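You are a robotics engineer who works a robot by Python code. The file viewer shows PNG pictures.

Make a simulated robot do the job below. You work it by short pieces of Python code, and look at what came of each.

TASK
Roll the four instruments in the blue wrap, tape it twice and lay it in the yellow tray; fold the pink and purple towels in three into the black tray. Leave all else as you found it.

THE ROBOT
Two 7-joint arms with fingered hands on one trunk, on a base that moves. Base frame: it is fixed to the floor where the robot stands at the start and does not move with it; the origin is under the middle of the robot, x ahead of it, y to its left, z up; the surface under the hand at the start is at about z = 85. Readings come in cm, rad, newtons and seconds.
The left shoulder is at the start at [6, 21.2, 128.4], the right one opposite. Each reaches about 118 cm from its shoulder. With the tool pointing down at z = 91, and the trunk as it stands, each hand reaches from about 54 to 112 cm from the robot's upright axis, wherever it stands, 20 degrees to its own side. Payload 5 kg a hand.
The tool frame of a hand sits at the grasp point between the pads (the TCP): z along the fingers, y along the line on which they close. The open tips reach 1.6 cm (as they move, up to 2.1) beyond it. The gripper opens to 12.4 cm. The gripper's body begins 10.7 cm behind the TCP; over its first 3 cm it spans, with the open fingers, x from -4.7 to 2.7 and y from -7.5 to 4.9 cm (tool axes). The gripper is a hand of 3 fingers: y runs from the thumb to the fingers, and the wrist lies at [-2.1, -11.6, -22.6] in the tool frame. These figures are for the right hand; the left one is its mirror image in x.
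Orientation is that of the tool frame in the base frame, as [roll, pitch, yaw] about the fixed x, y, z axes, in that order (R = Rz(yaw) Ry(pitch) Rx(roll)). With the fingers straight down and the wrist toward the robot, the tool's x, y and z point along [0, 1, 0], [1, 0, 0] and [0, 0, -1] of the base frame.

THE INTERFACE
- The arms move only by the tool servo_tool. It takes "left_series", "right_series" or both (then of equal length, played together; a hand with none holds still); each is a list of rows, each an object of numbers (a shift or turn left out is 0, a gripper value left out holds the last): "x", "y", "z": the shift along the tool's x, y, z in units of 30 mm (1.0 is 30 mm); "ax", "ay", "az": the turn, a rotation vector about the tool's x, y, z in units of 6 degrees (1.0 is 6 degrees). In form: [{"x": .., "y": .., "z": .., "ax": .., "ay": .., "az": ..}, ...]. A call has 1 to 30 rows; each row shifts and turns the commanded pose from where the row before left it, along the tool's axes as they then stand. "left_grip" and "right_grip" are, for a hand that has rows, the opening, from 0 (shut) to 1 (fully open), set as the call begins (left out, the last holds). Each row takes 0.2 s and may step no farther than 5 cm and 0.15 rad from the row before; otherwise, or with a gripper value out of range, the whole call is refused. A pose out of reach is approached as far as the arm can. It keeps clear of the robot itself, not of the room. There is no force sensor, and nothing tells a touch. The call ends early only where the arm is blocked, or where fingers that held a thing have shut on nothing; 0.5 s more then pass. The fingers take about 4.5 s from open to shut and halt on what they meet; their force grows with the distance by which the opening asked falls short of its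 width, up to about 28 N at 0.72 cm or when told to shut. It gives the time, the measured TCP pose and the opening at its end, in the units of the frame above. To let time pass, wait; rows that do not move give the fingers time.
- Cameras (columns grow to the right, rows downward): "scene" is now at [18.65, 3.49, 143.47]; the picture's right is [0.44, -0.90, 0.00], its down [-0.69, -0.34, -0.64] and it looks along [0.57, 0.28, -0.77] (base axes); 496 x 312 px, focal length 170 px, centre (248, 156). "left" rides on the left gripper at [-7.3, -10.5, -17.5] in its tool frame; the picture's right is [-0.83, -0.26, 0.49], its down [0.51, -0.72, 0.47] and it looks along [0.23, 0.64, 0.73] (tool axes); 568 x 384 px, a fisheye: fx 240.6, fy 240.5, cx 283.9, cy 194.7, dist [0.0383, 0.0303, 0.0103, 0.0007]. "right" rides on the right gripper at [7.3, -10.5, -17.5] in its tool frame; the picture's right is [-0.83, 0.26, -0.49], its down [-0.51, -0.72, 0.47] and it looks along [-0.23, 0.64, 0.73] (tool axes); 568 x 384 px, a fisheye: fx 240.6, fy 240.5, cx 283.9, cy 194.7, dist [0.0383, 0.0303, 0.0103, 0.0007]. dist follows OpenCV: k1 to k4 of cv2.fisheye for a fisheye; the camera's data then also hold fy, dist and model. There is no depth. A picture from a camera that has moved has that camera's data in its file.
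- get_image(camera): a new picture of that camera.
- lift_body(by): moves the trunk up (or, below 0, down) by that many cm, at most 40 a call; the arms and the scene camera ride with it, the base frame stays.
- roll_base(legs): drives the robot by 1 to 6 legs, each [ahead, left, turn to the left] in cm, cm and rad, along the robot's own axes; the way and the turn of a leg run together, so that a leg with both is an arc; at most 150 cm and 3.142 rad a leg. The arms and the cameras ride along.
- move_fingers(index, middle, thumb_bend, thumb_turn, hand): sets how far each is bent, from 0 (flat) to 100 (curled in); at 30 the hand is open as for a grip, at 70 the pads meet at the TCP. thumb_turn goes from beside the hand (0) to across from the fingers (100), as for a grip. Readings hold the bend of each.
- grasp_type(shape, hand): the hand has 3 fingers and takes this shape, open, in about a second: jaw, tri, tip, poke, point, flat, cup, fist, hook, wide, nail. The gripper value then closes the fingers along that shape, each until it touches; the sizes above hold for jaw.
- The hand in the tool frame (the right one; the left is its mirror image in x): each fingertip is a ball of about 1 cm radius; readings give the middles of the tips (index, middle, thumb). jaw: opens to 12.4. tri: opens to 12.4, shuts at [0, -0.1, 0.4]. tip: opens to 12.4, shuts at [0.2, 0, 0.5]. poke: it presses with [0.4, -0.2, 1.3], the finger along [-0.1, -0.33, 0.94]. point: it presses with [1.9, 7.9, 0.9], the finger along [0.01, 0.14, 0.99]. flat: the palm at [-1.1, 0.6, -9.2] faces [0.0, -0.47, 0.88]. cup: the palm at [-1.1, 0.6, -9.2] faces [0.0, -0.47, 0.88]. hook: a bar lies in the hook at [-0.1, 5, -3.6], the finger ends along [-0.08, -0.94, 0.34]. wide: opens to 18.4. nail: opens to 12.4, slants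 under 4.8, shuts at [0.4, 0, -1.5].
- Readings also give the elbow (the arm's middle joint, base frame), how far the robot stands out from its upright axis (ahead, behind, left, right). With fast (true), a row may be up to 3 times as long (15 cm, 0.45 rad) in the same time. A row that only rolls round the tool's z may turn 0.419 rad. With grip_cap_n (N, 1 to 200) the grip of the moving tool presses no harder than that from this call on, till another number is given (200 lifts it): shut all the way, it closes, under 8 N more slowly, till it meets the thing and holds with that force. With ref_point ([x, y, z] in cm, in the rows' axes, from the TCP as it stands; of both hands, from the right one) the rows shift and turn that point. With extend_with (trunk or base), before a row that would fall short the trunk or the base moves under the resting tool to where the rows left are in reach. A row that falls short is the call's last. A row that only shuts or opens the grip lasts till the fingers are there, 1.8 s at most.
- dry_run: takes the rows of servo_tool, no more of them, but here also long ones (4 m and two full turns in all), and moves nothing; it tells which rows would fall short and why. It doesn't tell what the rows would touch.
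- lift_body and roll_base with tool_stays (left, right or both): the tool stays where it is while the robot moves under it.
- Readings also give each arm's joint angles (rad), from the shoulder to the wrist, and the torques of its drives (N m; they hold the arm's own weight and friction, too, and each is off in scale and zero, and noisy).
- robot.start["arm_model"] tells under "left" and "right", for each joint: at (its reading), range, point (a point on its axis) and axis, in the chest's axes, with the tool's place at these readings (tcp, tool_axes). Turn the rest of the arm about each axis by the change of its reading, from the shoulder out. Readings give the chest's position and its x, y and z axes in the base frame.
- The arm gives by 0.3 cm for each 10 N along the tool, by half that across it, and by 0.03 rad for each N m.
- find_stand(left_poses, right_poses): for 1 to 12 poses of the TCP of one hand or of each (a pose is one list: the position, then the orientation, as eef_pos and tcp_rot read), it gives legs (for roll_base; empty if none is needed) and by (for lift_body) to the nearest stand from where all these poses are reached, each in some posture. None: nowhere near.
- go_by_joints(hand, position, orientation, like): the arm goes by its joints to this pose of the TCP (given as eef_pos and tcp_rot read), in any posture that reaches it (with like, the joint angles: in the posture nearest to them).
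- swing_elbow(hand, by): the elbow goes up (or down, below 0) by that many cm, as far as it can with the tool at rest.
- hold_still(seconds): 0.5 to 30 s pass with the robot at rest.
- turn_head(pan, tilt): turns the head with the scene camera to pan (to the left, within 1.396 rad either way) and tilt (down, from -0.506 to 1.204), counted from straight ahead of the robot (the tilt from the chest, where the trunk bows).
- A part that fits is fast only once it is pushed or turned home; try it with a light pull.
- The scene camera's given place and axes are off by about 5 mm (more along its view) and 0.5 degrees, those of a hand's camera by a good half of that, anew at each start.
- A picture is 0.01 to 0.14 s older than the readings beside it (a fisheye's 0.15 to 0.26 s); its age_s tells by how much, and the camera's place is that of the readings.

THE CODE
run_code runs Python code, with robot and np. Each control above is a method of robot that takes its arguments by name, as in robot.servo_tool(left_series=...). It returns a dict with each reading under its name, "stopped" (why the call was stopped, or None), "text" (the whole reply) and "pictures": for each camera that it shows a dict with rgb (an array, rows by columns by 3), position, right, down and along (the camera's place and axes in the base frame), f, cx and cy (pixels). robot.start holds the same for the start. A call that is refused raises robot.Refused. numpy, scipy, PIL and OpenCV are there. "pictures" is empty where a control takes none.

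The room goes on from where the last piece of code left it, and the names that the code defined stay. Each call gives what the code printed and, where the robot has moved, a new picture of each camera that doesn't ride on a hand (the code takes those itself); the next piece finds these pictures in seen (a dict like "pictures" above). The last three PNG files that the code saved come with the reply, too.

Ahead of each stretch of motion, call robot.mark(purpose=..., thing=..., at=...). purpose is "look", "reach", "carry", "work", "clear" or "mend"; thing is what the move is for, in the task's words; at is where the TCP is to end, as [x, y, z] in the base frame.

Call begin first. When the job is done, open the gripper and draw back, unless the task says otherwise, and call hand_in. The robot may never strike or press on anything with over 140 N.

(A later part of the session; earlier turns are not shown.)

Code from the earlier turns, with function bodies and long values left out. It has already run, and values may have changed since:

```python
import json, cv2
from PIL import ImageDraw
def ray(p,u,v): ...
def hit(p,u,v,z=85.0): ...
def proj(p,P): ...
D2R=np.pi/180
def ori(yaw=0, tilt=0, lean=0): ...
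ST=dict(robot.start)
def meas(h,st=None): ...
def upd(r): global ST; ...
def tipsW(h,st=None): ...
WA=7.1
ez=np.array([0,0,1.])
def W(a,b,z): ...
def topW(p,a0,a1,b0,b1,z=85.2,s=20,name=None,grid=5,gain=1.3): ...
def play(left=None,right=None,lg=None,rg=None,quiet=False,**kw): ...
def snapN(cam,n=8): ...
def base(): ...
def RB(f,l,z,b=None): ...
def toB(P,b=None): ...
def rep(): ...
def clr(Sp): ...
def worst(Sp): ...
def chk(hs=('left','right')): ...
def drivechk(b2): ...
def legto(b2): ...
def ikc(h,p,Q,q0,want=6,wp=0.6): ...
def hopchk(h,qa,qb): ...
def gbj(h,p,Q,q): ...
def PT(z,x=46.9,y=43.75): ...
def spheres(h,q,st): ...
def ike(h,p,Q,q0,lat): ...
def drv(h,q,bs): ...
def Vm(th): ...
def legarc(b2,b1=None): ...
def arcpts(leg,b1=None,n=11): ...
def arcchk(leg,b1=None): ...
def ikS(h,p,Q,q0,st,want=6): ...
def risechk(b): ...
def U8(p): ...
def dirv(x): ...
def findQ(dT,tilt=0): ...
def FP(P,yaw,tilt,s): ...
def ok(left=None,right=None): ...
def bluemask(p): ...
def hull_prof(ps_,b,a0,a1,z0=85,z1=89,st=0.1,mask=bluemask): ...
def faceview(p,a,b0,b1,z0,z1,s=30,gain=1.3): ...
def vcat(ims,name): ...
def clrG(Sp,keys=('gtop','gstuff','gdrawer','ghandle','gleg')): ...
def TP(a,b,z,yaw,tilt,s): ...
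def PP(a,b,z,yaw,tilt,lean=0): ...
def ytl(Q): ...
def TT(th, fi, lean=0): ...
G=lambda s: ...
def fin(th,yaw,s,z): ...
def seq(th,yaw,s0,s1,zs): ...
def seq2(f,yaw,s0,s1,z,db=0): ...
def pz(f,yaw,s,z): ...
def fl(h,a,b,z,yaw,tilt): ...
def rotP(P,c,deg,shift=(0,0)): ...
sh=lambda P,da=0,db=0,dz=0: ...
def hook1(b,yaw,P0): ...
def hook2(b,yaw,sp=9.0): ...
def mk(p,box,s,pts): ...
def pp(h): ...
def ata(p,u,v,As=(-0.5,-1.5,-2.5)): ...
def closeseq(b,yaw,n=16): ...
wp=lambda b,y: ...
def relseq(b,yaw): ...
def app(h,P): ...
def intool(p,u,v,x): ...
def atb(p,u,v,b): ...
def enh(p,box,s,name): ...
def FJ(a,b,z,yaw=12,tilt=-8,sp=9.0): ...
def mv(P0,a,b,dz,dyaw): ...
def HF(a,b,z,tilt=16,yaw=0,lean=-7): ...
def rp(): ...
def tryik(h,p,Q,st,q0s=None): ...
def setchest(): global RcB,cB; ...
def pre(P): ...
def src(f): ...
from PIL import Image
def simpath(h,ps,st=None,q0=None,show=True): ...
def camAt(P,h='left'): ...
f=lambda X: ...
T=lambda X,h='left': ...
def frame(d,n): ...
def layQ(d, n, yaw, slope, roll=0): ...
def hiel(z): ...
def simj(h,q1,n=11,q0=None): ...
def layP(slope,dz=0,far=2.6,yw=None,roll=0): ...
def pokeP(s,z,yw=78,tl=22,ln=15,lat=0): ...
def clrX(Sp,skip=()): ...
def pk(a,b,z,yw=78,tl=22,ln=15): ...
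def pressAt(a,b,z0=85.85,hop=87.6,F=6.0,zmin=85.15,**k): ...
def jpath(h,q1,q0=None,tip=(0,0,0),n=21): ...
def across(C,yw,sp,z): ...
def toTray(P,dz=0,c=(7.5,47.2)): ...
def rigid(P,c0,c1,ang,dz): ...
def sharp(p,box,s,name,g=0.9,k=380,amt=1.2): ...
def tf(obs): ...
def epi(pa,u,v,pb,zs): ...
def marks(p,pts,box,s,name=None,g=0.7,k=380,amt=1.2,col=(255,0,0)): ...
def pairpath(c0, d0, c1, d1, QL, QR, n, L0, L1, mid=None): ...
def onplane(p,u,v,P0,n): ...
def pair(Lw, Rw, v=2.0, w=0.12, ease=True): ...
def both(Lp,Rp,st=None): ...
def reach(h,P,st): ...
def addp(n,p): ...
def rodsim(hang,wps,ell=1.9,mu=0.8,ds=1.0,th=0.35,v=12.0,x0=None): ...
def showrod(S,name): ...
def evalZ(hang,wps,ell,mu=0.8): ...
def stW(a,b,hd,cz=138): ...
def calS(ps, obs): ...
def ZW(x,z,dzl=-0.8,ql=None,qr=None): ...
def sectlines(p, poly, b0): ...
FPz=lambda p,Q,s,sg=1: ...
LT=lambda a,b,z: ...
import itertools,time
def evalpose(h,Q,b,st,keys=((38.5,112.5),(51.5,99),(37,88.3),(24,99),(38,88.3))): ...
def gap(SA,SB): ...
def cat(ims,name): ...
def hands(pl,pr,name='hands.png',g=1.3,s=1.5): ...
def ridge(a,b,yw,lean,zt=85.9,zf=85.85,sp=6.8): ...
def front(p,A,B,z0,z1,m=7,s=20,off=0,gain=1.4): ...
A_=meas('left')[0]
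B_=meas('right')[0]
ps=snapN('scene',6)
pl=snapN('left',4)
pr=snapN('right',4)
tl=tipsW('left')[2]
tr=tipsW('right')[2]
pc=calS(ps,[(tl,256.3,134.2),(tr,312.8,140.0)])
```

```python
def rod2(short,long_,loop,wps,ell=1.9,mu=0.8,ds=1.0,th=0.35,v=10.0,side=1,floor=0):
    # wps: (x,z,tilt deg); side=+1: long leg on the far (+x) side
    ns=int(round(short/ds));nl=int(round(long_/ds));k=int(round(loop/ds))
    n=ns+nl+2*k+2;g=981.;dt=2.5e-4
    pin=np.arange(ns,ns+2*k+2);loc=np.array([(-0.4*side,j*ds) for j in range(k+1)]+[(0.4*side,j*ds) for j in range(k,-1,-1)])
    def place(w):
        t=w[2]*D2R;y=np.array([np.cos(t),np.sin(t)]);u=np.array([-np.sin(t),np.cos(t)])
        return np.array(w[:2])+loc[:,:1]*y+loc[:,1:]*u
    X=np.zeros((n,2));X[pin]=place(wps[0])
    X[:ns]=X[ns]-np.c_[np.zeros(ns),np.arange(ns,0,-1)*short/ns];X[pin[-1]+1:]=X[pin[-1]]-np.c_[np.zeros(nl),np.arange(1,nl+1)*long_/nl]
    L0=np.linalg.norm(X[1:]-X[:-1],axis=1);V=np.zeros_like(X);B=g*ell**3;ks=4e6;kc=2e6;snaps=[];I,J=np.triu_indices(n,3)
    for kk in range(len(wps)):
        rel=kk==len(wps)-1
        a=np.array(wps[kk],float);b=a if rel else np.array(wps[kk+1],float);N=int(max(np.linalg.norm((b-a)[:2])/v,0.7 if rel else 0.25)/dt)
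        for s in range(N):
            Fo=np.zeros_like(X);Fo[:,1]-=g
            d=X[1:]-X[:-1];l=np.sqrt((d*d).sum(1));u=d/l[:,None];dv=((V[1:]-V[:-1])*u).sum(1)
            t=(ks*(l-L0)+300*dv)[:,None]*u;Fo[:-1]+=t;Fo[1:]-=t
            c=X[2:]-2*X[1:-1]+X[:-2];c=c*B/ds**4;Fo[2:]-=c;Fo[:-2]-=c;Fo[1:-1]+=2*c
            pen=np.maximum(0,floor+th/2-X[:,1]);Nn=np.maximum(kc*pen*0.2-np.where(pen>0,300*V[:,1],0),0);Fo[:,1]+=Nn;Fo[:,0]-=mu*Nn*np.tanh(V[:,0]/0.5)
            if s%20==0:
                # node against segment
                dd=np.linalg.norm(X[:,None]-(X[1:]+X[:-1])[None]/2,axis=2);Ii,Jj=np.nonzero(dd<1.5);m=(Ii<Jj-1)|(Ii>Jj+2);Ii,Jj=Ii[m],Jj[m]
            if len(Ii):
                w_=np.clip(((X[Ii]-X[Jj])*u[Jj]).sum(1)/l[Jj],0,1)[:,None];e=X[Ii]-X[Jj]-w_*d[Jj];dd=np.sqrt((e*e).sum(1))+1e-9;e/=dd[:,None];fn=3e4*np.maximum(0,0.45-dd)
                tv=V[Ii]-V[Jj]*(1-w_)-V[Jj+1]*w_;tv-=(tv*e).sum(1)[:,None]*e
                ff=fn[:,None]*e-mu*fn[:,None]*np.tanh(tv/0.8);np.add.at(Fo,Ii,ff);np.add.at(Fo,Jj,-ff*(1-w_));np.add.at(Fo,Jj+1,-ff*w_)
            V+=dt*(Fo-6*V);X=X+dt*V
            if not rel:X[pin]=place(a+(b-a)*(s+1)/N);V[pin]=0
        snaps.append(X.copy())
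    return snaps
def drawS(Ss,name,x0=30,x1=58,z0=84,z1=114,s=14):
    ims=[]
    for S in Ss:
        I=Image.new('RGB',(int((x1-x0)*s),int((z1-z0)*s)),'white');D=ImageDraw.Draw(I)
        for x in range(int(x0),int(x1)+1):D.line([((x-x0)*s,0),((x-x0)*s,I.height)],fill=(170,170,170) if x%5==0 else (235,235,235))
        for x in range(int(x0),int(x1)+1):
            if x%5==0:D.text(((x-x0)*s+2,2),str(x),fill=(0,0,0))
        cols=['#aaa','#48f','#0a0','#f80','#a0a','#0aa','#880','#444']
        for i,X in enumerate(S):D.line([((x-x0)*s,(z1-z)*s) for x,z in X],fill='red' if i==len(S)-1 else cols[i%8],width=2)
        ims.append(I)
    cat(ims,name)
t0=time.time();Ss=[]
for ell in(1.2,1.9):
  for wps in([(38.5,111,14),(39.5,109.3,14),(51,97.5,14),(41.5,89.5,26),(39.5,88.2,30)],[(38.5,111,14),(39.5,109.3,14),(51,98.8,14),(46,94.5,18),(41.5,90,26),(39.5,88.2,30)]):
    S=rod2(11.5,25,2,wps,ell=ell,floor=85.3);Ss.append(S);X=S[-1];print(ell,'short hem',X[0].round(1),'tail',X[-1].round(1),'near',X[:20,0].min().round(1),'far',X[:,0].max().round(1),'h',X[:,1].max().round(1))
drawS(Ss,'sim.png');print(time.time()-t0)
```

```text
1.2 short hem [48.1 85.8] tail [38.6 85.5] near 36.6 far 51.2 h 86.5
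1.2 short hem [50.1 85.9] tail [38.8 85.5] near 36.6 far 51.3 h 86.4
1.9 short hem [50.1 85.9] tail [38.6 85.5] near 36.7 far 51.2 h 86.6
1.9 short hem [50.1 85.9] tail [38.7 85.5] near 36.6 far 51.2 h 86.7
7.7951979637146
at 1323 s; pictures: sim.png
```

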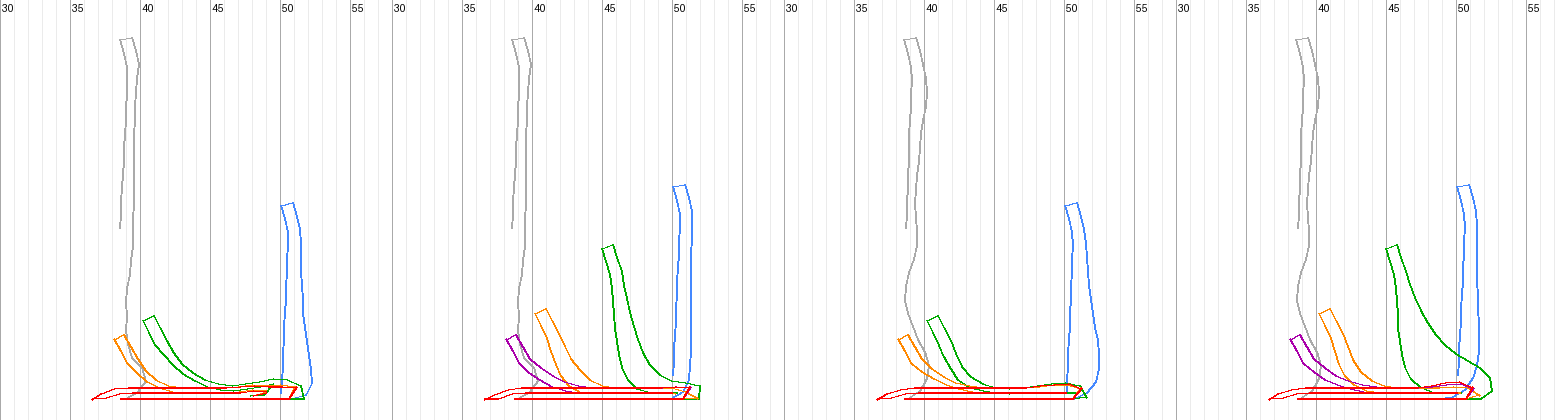

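```python
stT,BT=stW(-24,2.5,33,138)
leg=legarc(BT);print(leg,base(),BT)
b0=base()
for Bq in arcpts(leg,n=5):
    o=[]
    for h in('left','right'):
        S=spheres(h,np.array(ST[h+'_joint angles']),ST)[0].copy()
        loc=np.array([toB(s[:3],b0) for s in S]);S[:,:3]=[RB(*l,Bq) for l in loc]
        o.append((clrX(S),f(RB(*toB(meas(h)[0],b0),Bq))))
    print(f(np.r_[Bq[:2],0]),o)
print(ST['stands out'])
```

```text
[14.477240934742714, -5.936961688711527, 0.3946036763096978] (11.75, -8.59, 0.314) (np.float64(27.180186058320192), np.float64(-6.696114515542083), np.float64(0.7086036763096978))
[-39.55   2.66   0.  ] [((27.2, 'wall', 13), array([ 26.95,  10.42, 118.99])), ((27.9, 'sign', 13), array([ 25.61, -10.36, 118.97]))]
[-35.68   2.05   0.  ] [((24.4, 'wall', 13), array([ 29.73,  16.31, 118.99])), ((23.8, 'wall', 13), array([ 30.43,  -4.49, 118.97]))]
[-31.78   1.81   0.  ] [((22.3, 'wall', 13), array([ 31.91,  22.45, 118.99])), ((19.5, 'wall', 13), array([ 34.66,   1.82, 118.97]))]
[-27.87   1.96   0.  ] [((20.8, 'wall', 13), array([ 33.47,  28.77, 118.99])), ((15.8, 'wall', 13), array([ 38.24,   8.51, 118.97]))]
[-24.    2.5   0. ] [((19.9, 'wall', 13), array([ 34.41,  35.22, 118.99])), ((12.9, 'wall', 13), array([ 41.15,  15.53, 118.97]))]
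[72.0, 26.0, 54.0, 72.0]
at 1323 s; pictures: none, as the robot has not moved
```

```python
robot.mark(purpose='carry',thing='purple towel',at=list(W(34.4,35.2,119)))
r=robot.roll_base(legs=[leg]);upd(r);print(r['stopped']);rep();print(f(np.r_[base()[:2],0]),np.degrees(base()[2])-WA)
for h in('left','right'):print(h,f(meas(h)[0]),ytl(meas(h)[1]))
ps=snapN('scene',6);pl=snapN('left',4);pr=snapN('right',4);hands(pl,pr)
topW(U8(ps),0,60,20,95,89.8,12,'top.png',gain=1.8)
```

```text
None
chest [-1.600e+00  1.000e-01  1.381e+02] bow 7.0 out [72.0, 26.0, 54.0, 72.0] travel [-56.3, 0.1] base (26.95, -6.64, 0.696)
   left tcp [ 81.1  33.  119. ] elbow [ 29.  55. 132.] q [1.518, 0.611, -1.356, 2.023, 0.742, -1.306, 1.183]
   right tcp [ 90.2  14.2 119. ] elbow [ 85. -41. 134.] q [1.475, 1.147, -1.318, 2.286, 0.709, -1.405, 1.52]
[-24.22   2.59   0.  ] 32.27786254110529
left [ 34.68  34.69 119.01] (np.float64(16.2), np.float64(12.1), np.float64(-3.9))
right [ 41.18  14.89 119.04] (np.float64(15.8), np.float64(12.1), np.float64(9.8))
at 1329 s; pictures: scene, hands.png, top.png
```

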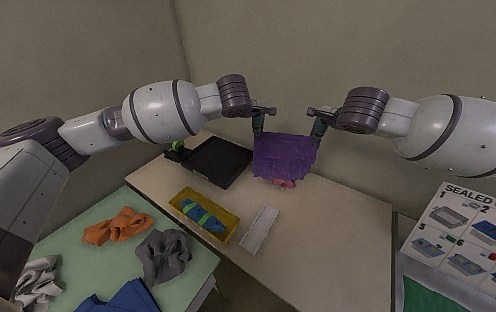

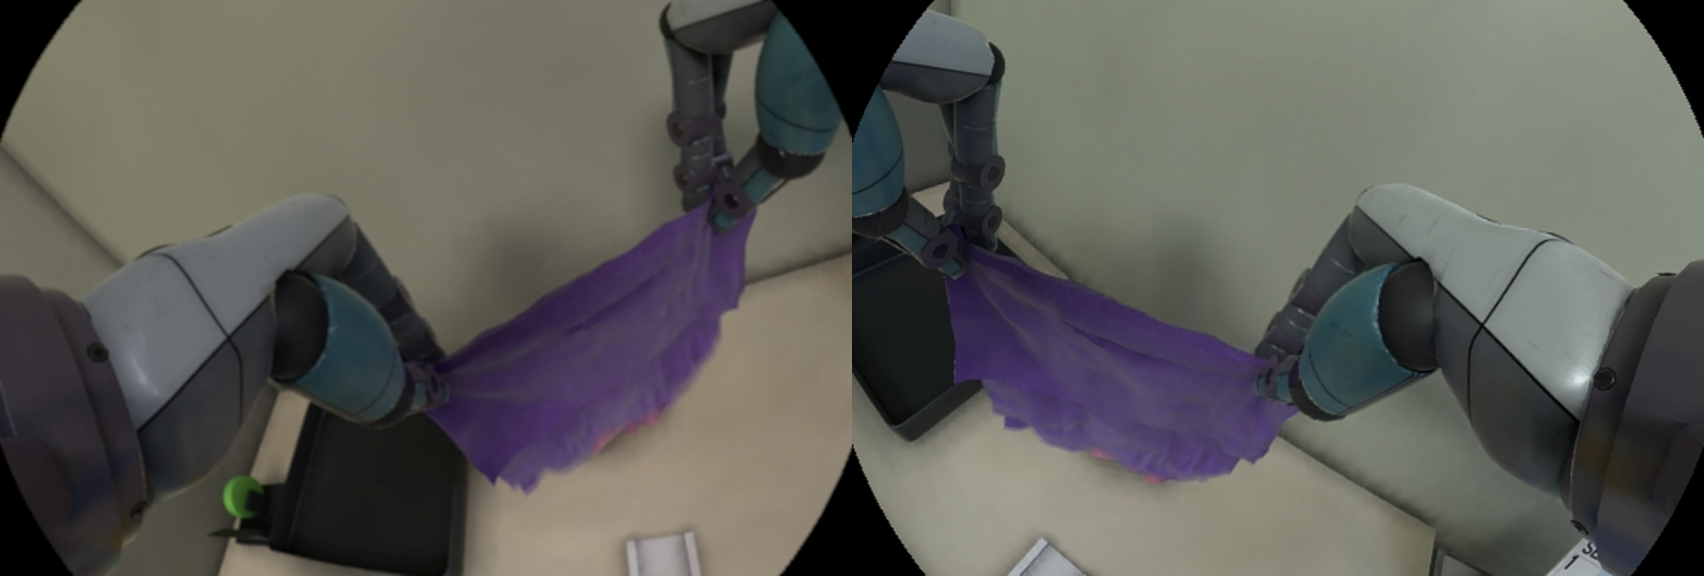

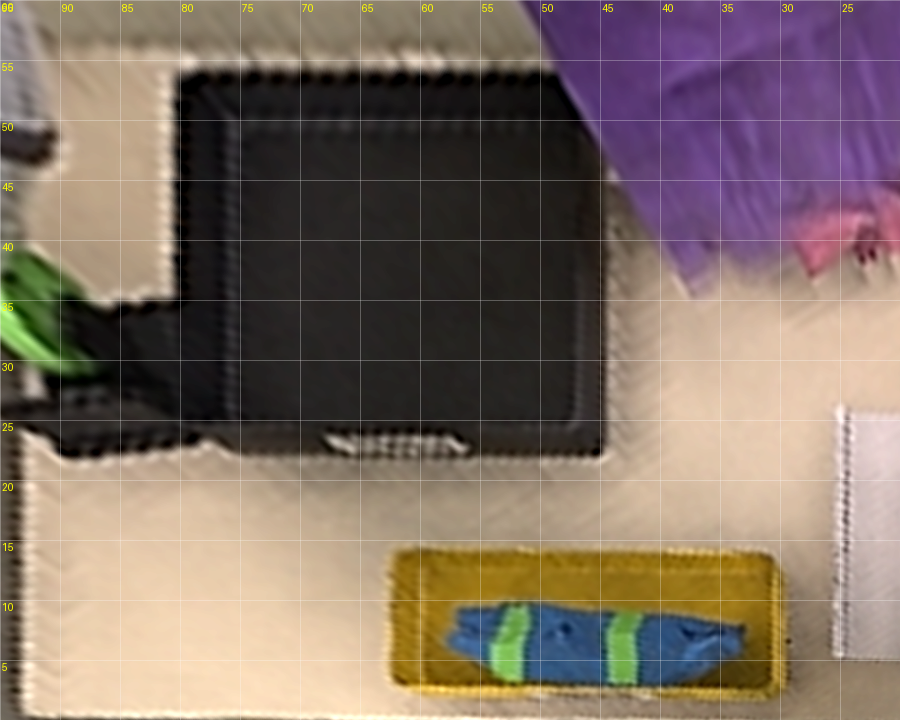

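```python
cat([topW(U8(pl),15,60,40,88,89.8,15,None,gain=2.6),topW(U8(pl),15,60,40,88,85.3,15,None,gain=2.6)],'top.png')
bc=63.1;hw=10.35
QLt=ori(WA-4,16,-2);QRt=ori(WA,16,14)
Lw=[(W(37,56,119),ori(WA+6,14,-3)),(W(39,bc+hw,117),QLt)];Rw=[(W(40.2,35.6,119),ori(WA+8,14,12)),(W(39,bc-hw,117),QRt)]
Lq,Rq=pair(Lw,Rw,v=2.2);both(Lq,Rq);print([round(np.linalg.norm(a[0]-b[0]),1) for a,b in zip(Lq,Rq)])
# rest of the lay-down as a reach test
ext=[(51,99,16),(41.5,90,26),(39.5,88.3,30)]
Le=[(W(a,bc+hw,z),ori(WA-4,t,-2)) for a,z,t in ext];Re=[(W(a,bc-hw,z),ori(WA,t,14)) for a,z,t in ext]
L2,R2=pair(Lw+Le,Rw+Re,v=3.0);both(L2,R2);print(ok(L2,R2))
```

```text
left err [0. 0.] q [ 1.46  0.76 -1.2   1.18  1.64 -0.82 -0.34] elbow [-21.  66. 131.] clr (15.7, 'wall', 13) (15.7, 'wall', 13)
right err [0. 0.] q [ 1.53  0.24 -1.43  1.57  0.45 -1.72  1.86] elbow [ 31.   3. 130.] clr (12.9, 'wall', 13) (12.9, 'wall', 13)
between hands 3.3 rows 21
[np.float64(20.8), np.float64(20.8), np.float64(20.8), np.float64(20.8), np.float64(20.7), np.float64(20.7), np.float64(20.7), np.float64(20.7), np.float64(20.7), np.float64(20.7), np.float64(20.7), np.float64(20.6), np.float64(20.6), np.float64(20.6), np.float64(20.6), np.float64(20.6), np.float64(20.6), np.float64(20.7), np.float64(20.7), np.float64(20.7), np.float64(20.7)]
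left err [0. 0.] q [ 0.95  0.57 -0.83  0.9   1.98 -0.52 -1.15] elbow [-20.  58. 111.] clr (-2.0, 'btray', 12) (-2.0, 'btray', 12)
right err [0. 0.] q [ 1.22  0.11 -1.69  1.25 -0.   -1.57  2.16] elbow [ 24.   6. 116.] clr (-2.1, 'btray', 12) (-2.1, 'btray', 12)
between hands 3.3 rows 30
True
at 1329 s; pictures: scene, top.png
```

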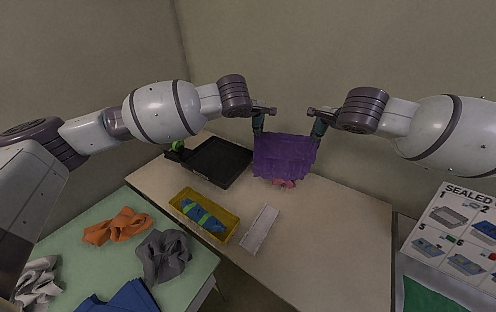

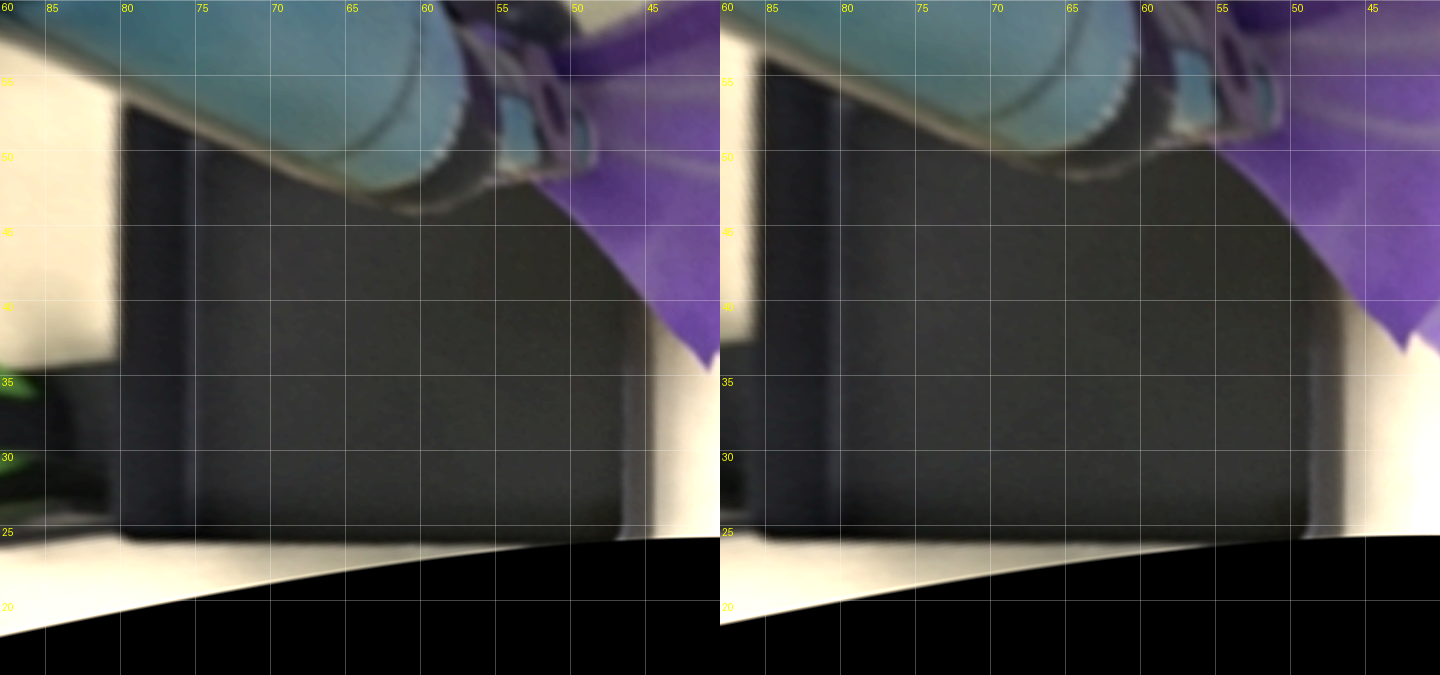

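```python
bc=63.3
Lw=[(W(37,56,119),ori(WA+6,14,-3)),(W(39.5,bc+hw,116),QLt)];Rw=[(W(40.2,35.6,119),ori(WA+8,14,12)),(W(39.5,bc-hw,116),QRt)]
Lq,Rq=pair(Lw,Rw,v=2.0)
robot.mark(purpose='carry',thing='purple towel',at=list(Lw[-1][0]))
play(Lq,Rq)
time.sleep(1.5)
ps=snapN('scene',6);pl=snapN('left',4);pr=snapN('right',4);hands(pl,pr)
sharp(ps,(150,90,290,200),7,'sc.png')
```

```text
left t 1333.8 pos [ 80.72  72.23 116.04] err [0.01 0.   0.04] rot err [ 0.  -0.3  0.2] w 0.0 tips [[-0.48, 0.7, 0.58], [1.49, 0.41, 0.32], [0.21, -1.1, 0.36]] 
   q [1.459, 0.749, -1.216, 1.161, 1.658, -0.792, -0.358] tau [46.29, 5.8, 17.75, 2.99, 0.7, 1.36, 0.27] elbow [22.6, 56.51, 130.38] bend [67.0, 72.0, 70.0, 100.0]
right t 1333.8 pos [ 83.38  51.7  116.08] err [-0.07 -0.01  0.08] rot err [ 0.1  0.1 -0. ] w 0.0 tips [[0.58, 0.71, 0.57], [-1.55, 0.3, 0.34], [-0.06, -1.02, 0.44]] 
   q [1.513, 0.239, -1.426, 1.553, 0.442, -1.707, 1.855] tau [50.15, -0.28, 18.31, 4.26, -2.53, 0.08, 0.4] elbow [81.6, 1.08, 129.91] bend [68.0, 72.0, 70.0, 100.0]
at 1334 s; pictures: scene, hands.png, sc.png
```

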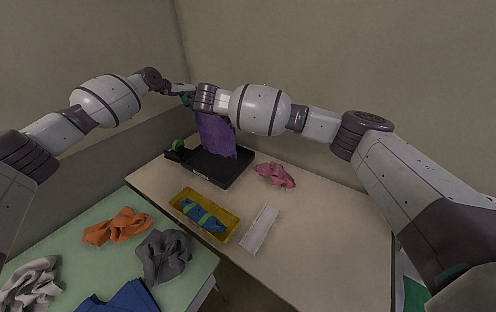

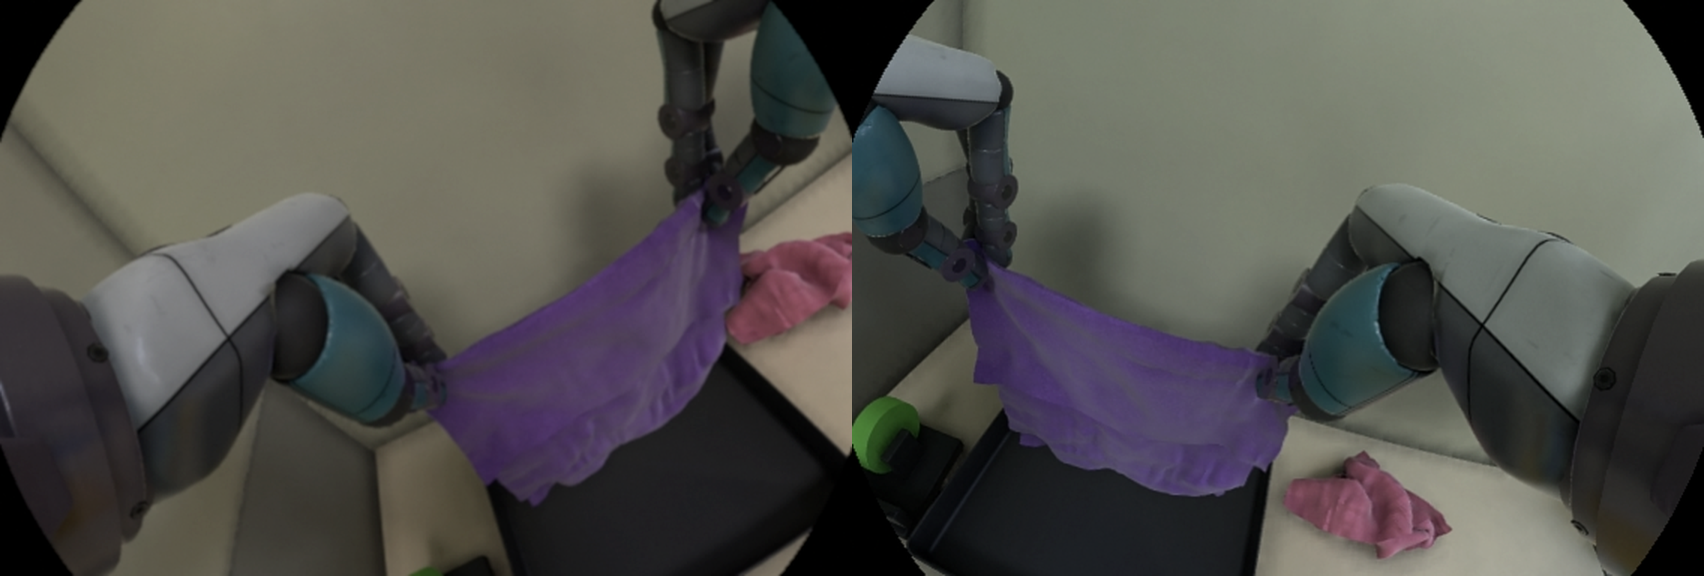

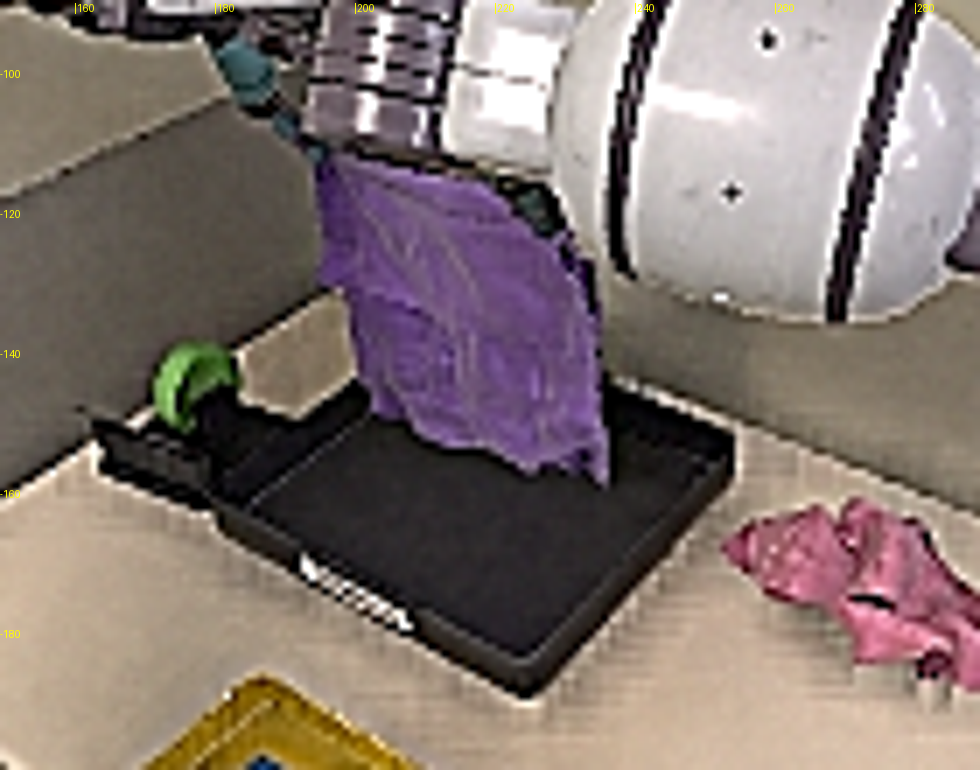

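```python
sharp(pl,(270,110,520,350),4,'l.png');sharp(pr,(50,130,320,350),4,'r.png')
cat([topW(U8(p),15,60,40,88,89.8,13,None,gain=2.6) for p in (pl,pr)],'top.png')
```

```text
at 1334 s; pictures: l.png, r.png, top.png
```

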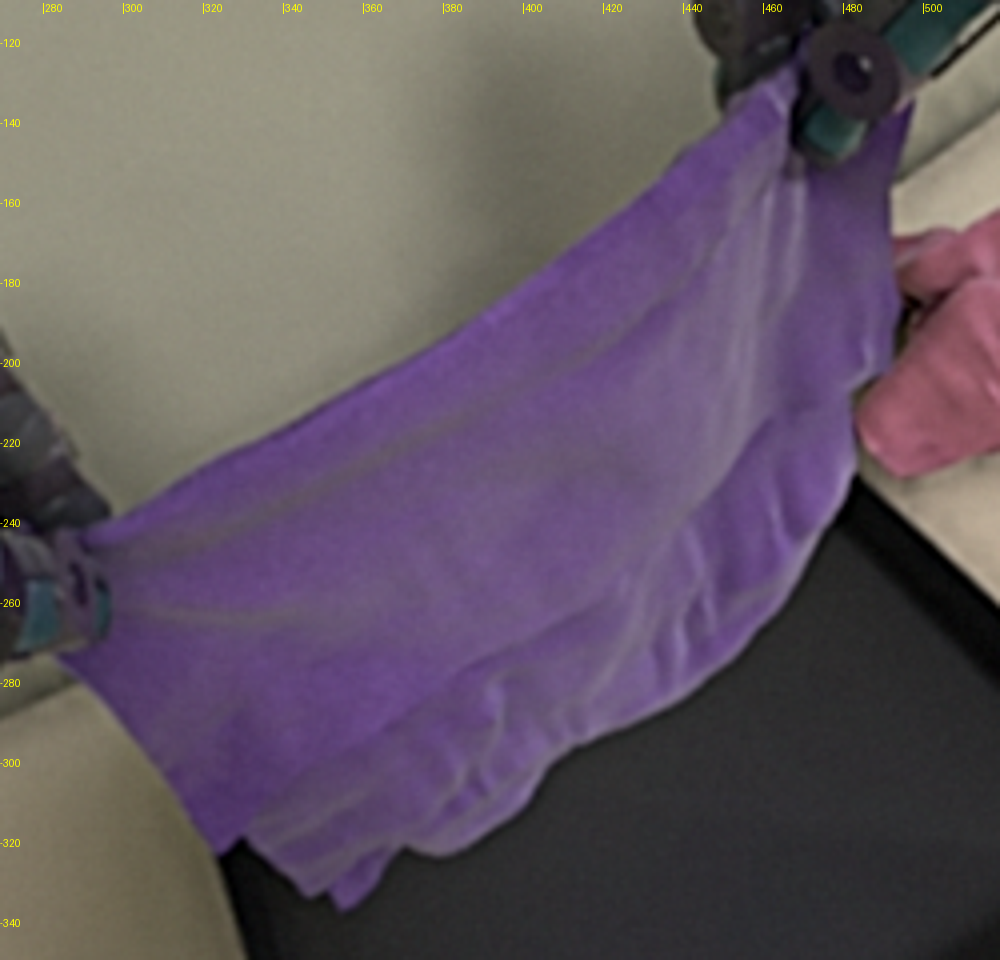

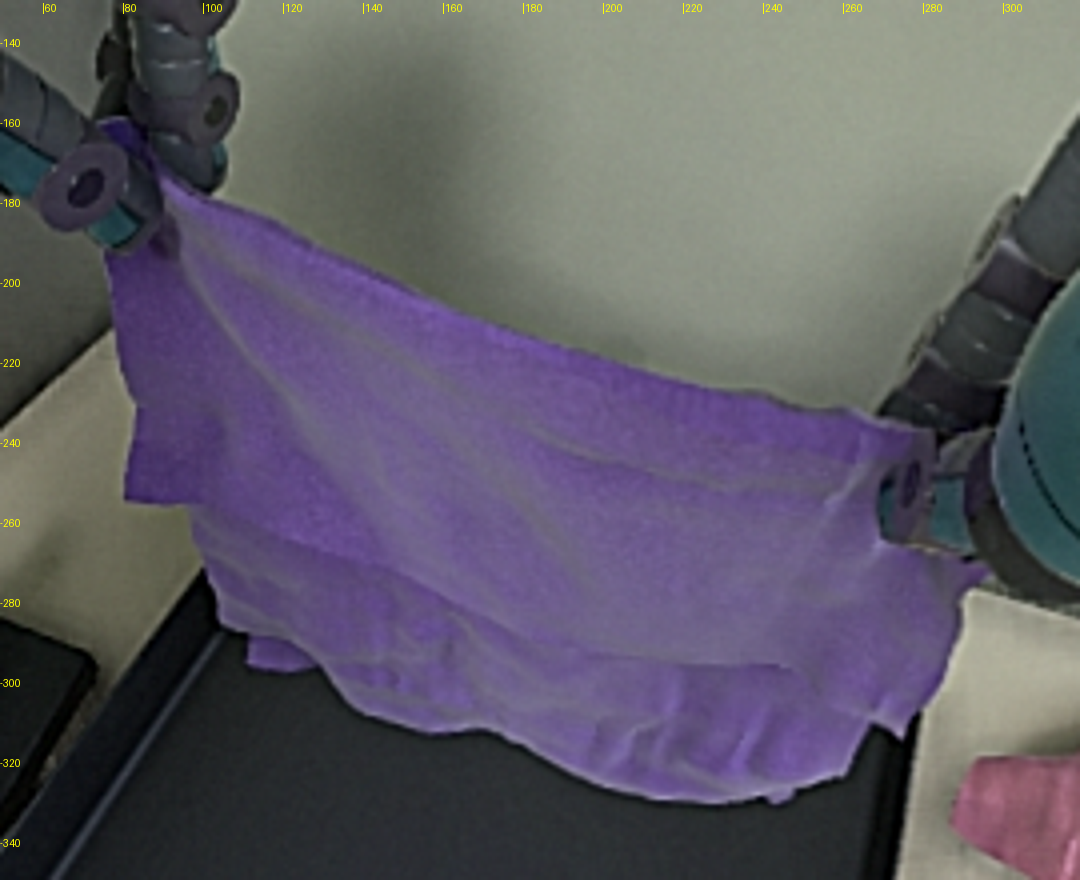

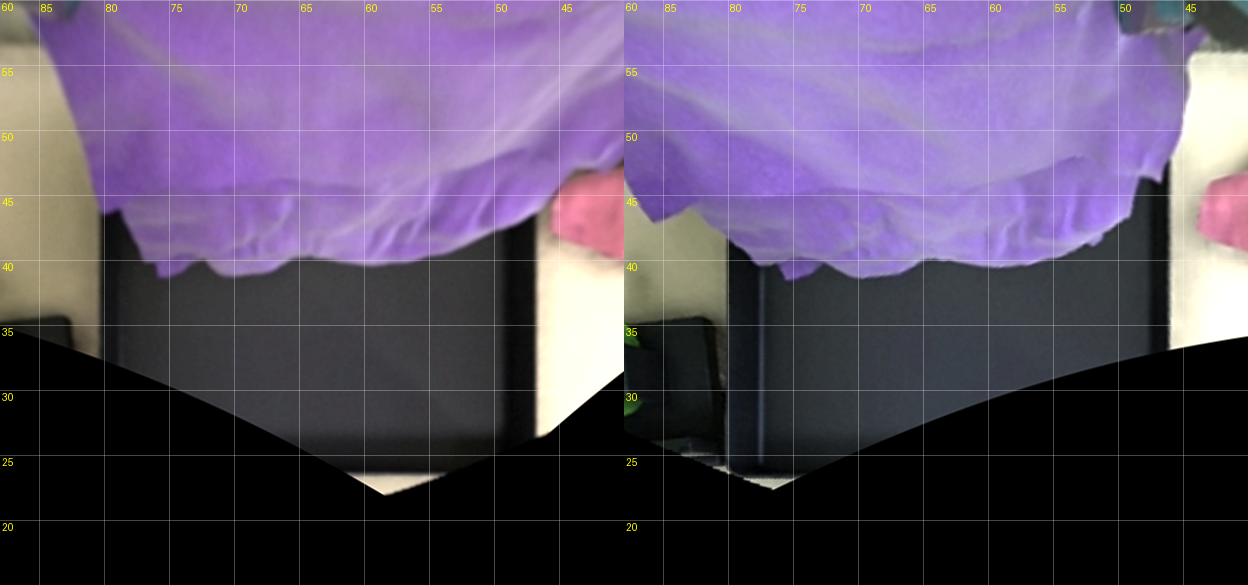

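```python
print(proj(ps,tipsW('left')[2]),proj(ps,tipsW('right')[2]))
pc=calS(ps,[(tipsW('left')[2],194.5,111),(tipsW('right')[2],226,120.5)])
for nm,obs in dict(SL=[(pl,324,322.7),(pr,80.5,254)],SR=[(pl,492,202),(pr,275,313.5)],LL=[(pl,355,337),(pr,111,295.5)],LR=[(pr,243,330),(pc,235.8,159)],
   bulgeL=[(pl,380,323),(pr,145,309)],kinkL=[(pl,346.5,333.5),(pr,104.5,285.5)],kinkR=[(pr,260,323),(pl,483,228)],notch=[(pl,407,299),(pr,170,311.5)]).items():
    print(nm,end=' ');tf(obs)
```

```text
[195.18529112 111.37020094] [228.01348597 122.58648764]
SL [ 36.52  75.63 104.36] [0.05 0.05] dist from right tcp 25.7
SR [ 39.52  49.75 102.55] [0.04 0.04] dist from right tcp 13.9
LL [38.72 75.82 89.33] [0.14 0.14] dist from right tcp 35.2
LR [40.96 52.   90.04] [0.1 0.1] dist from right tcp 26.1
bulgeL [42.06 71.73 80.8 ] [0.22 0.22] dist from right tcp 40.1
kinkL [38.58 76.18 92.85] [0.14 0.14] dist from right tcp 32.9
kinkR [40.24 50.43 96.69] [0.01 0.01] dist from right tcp 19.6
notch [40.74 65.17 88.46] [0.18 0.18] dist from right tcp 30.2
at 1334 s; pictures: none, as the robot has not moved
```

```python
def LR_(a,z,t,da=0.0,dz=0.0): return (W(a+da,bc+hw,z+dz),ori(WA-5,t,-2)),(W(a-da,bc-hw,z-dz),ori(WA,t,14))
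wp=[LR_(36.6,112.3,18,0.4),LR_(36.9,110.7,19,0.4),LR_(39.6,109.6,20,0.4),LR_(50.0,99.4,26,0.4)]
Lq,Rq=pair([w[0] for w in wp],[w[1] for w in wp],v=1.3);both(Lq,Rq);g=ok(Lq,Rq);print(g)
if g:
    robot.mark(purpose='work',thing='purple towel',at=list(wp[-1][0][0]))
    play(Lq,Rq,quiet=True)
    ps=snapN('scene',6);pl=snapN('left',4);pr=snapN('right',4);hands(pl,pr,g=1.6)
    sharp(ps,(160,110,280,200),8,'sc.png')
```

```text
left err [0. 0.] q [ 1.27  0.39 -0.98  0.58  1.92 -0.64 -1.03] elbow [ -8.  56. 121.] clr (5.6, 'wall', 13) (5.6, 'wall', 13)
right err [0. 0.] q [ 1.38  0.2  -1.61  1.25  0.17 -1.44  1.99] elbow [ 29.   4. 123.] clr (6.4, 'wall', 13) (6.4, 'wall', 13)
between hands 4.4 rows 22
True
at 1340 s; pictures: scene, hands.png, sc.png
```

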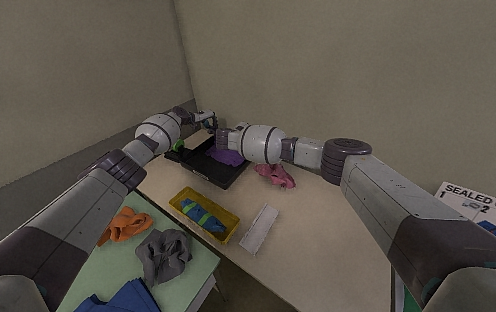

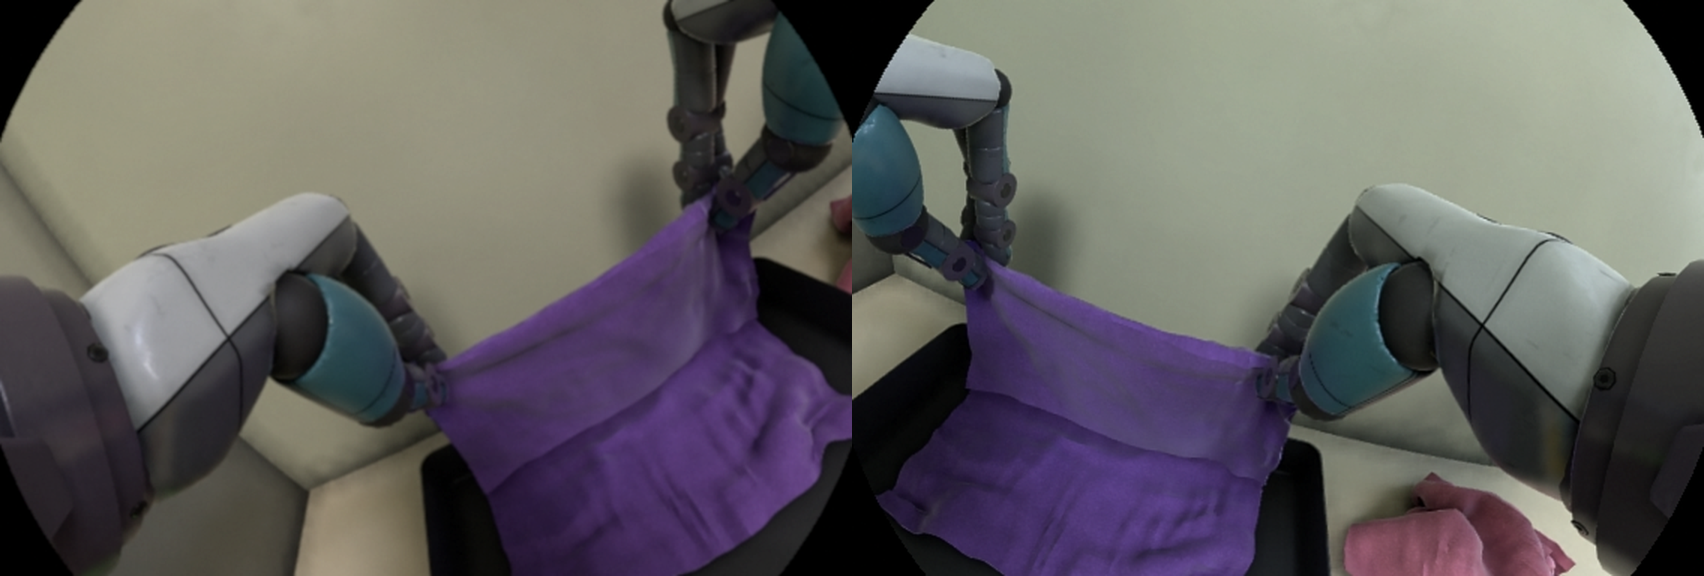

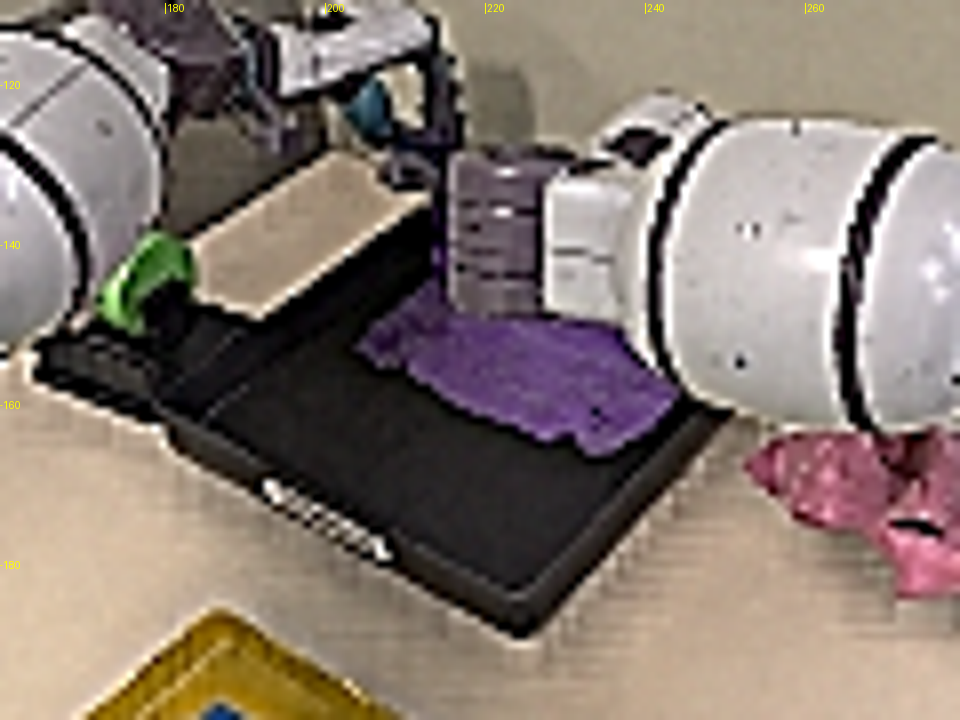

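```python
cat([topW(U8(p),25,62,42,84,85.7,14,None,gain=2.2) for p in (pl,ps,pr)],'top.png')
sharp(pl,(270,110,568,384),3.4,'l.png');sharp(pr,(0,130,320,384),3.4,'r.png')
```

```text
Traceback (most recent call last):
  File "code590", line 2, in <module>
    sharp(pl,(270,110,568,384),3.4,'l.png');sharp(pr,(0,130,320,384),3.4,'r.png')
    ~~~~~^^^^^^^^^^^^^^^^^^^^^^^^^^^^^^^^^^
  File "code481", line 4, in sharp
    return gam(q,box,s,name,g,k)
  File "code198", line 6, in gam
    I=Image.fromarray(o).resize(((u1-u0)*s,(v1-v0)*s),Image.BICUBIC);D=ImageDraw.Draw(I)
TypeError: 'float' object cannot be interpreted as an integer
at 1340 s; pictures: top.png
```

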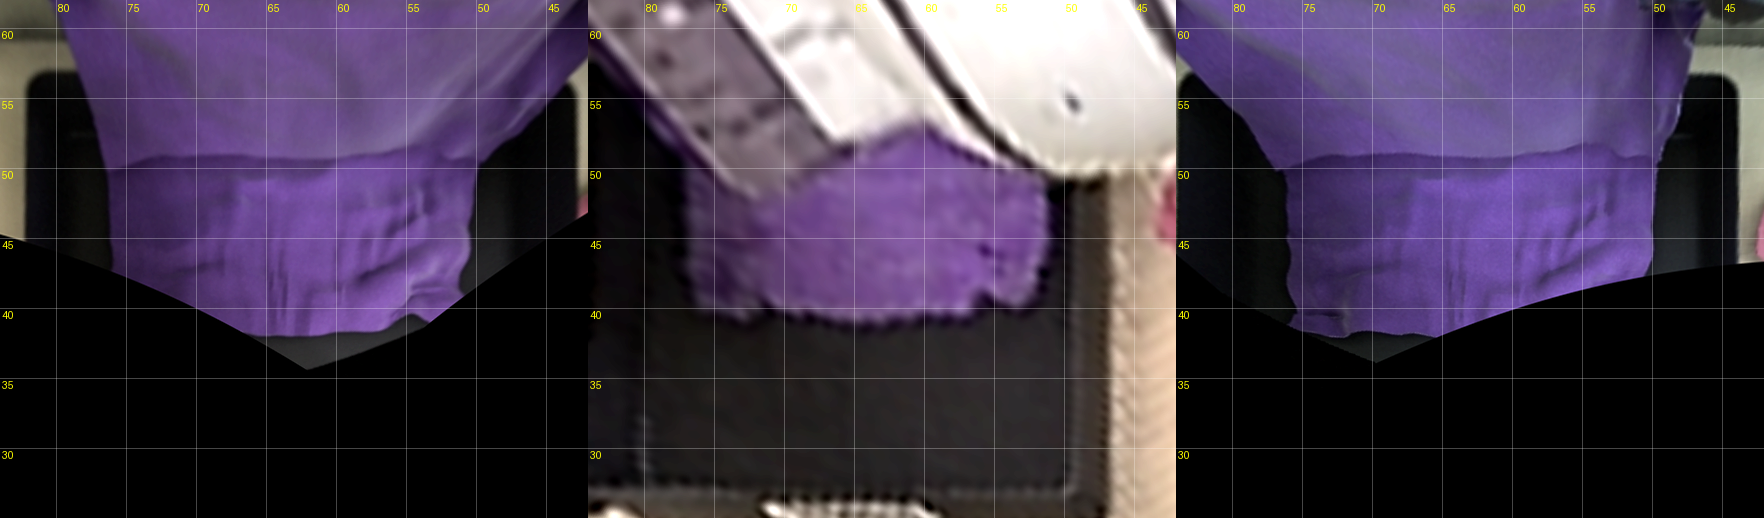

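```python
sharp(pl,(280,150,540,384),4,'l.png');sharp(pr,(40,150,310,384),4,'r.png')
print(f(pl['position']),f(pr['position']))
```

```text
[ 32.75  68.07 110.58] [ 32.36  57.24 111.92]
at 1340 s; pictures: l.png, r.png
```

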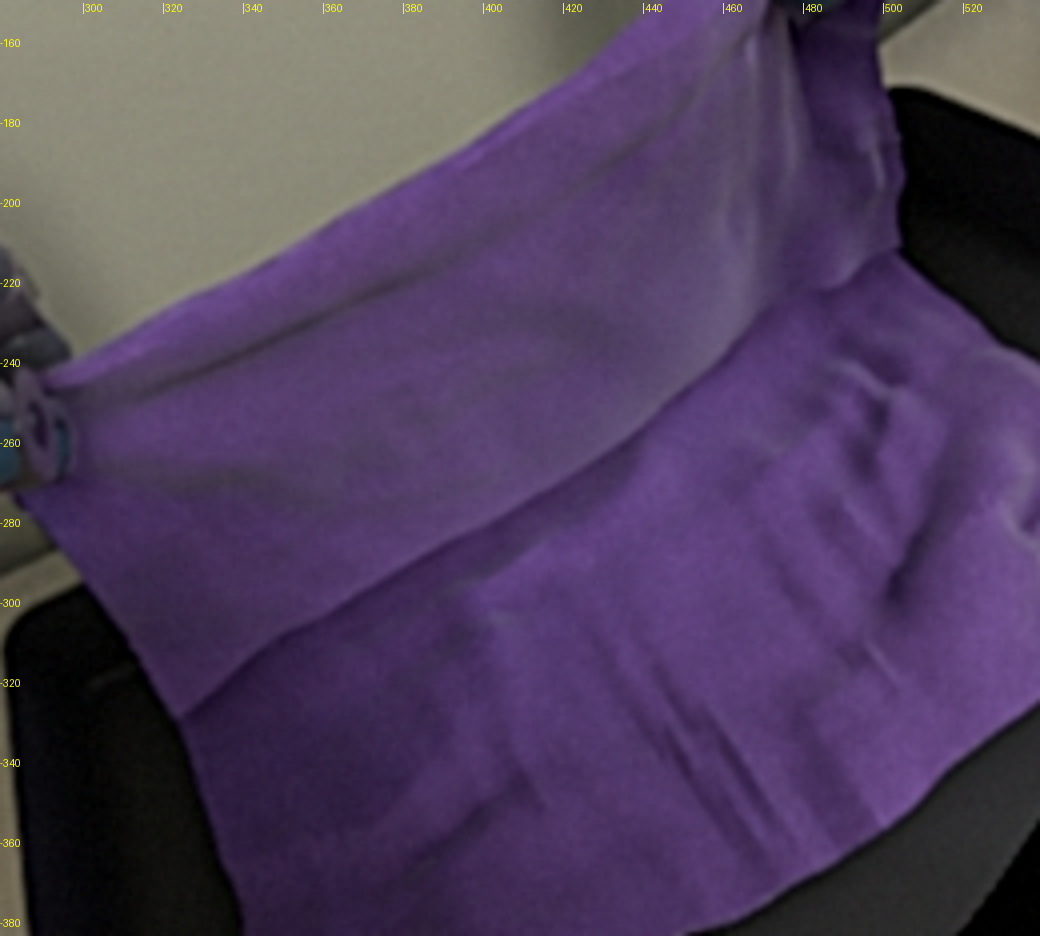

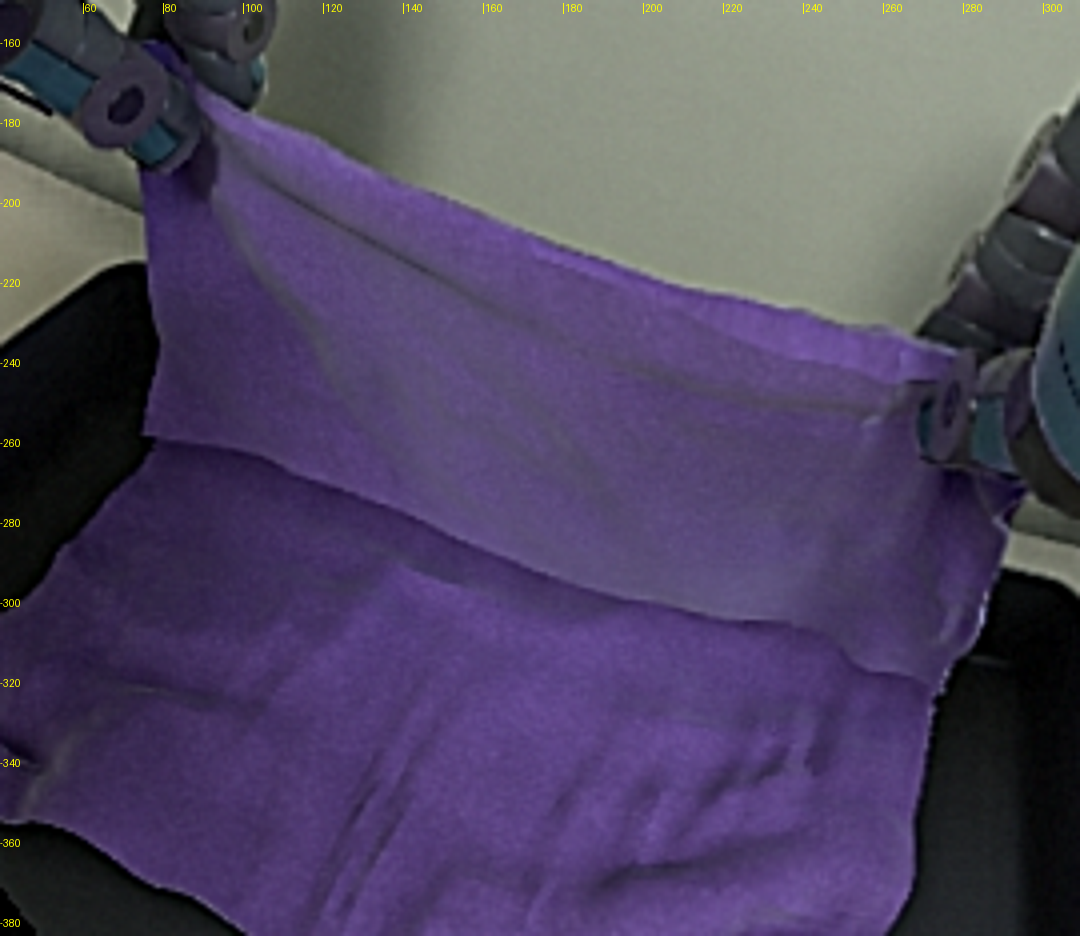

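```python
for nm,obs in dict(SL=[(pl,323.5,328.7),(pr,75.3,258)],SR=[(pl,504.7,210.5),(pr,274.5,321)],wr=[(pl,397,297),(pr,138,292)]).items():
    print(nm,end=' ');tf(obs)
for p,u,v in[(pl,323.5,328.7),(pl,400,280),(pl,504.7,210.5),(pr,274.5,321),(pr,180,292)]:
    d=ray(p,u,v);T=meas('left' if f(hit(p,u,v,87))[1]>63 else 'right')[0]
    print([ (f(hit(p,u,v,z)),round(np.hypot(*(f(hit(p,u,v,z))-f(T))[[0,2]]),1)) for z in(86.5,87.5,88.5)])
print(f(meas('left')[0]),f(meas('right')[0]))
```

```text
SL [49.03 75.95 86.9 ] [0.01 0.01] dist from right tcp 26.2
SR [50.53 49.51 85.86] [0.14 0.14] dist from right tcp 14.0
wr [49.04 66.87 85.6 ] [0.06 0.06] dist from right tcp 19.6
[(array([49.31, 76.07, 86.5 ]), np.float64(13.0)), (array([48.62, 75.74, 87.5 ]), np.float64(12.0)), (array([47.93, 75.41, 88.5 ]), np.float64(11.2))]
[(array([50.34, 65.57, 86.5 ]), np.float64(12.9)), (array([49.61, 65.67, 87.5 ]), np.float64(11.9)), (array([48.88, 65.78, 88.5 ]), np.float64(11.0))]
[(array([49.91, 50.  , 86.5 ]), np.float64(12.9)), (array([49.2 , 50.75, 87.5 ]), np.float64(11.9)), (array([48.48, 51.5 , 88.5 ]), np.float64(10.9))]
[(array([50.24, 49.72, 86.5 ]), np.float64(12.9)), (array([49.54, 50.02, 87.5 ]), np.float64(11.9)), (array([48.83, 50.31, 88.5 ]), np.float64(10.9))]
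[(array([50.54, 61.95, 86.5 ]), np.float64(12.9)), (array([49.82, 61.77, 87.5 ]), np.float64(11.9)), (array([49.11, 61.58, 88.5 ]), np.float64(10.9))]
[50.4  73.64 99.41] [49.52 52.88 99.38]
at 1340 s; pictures: none, as the robot has not moved
```

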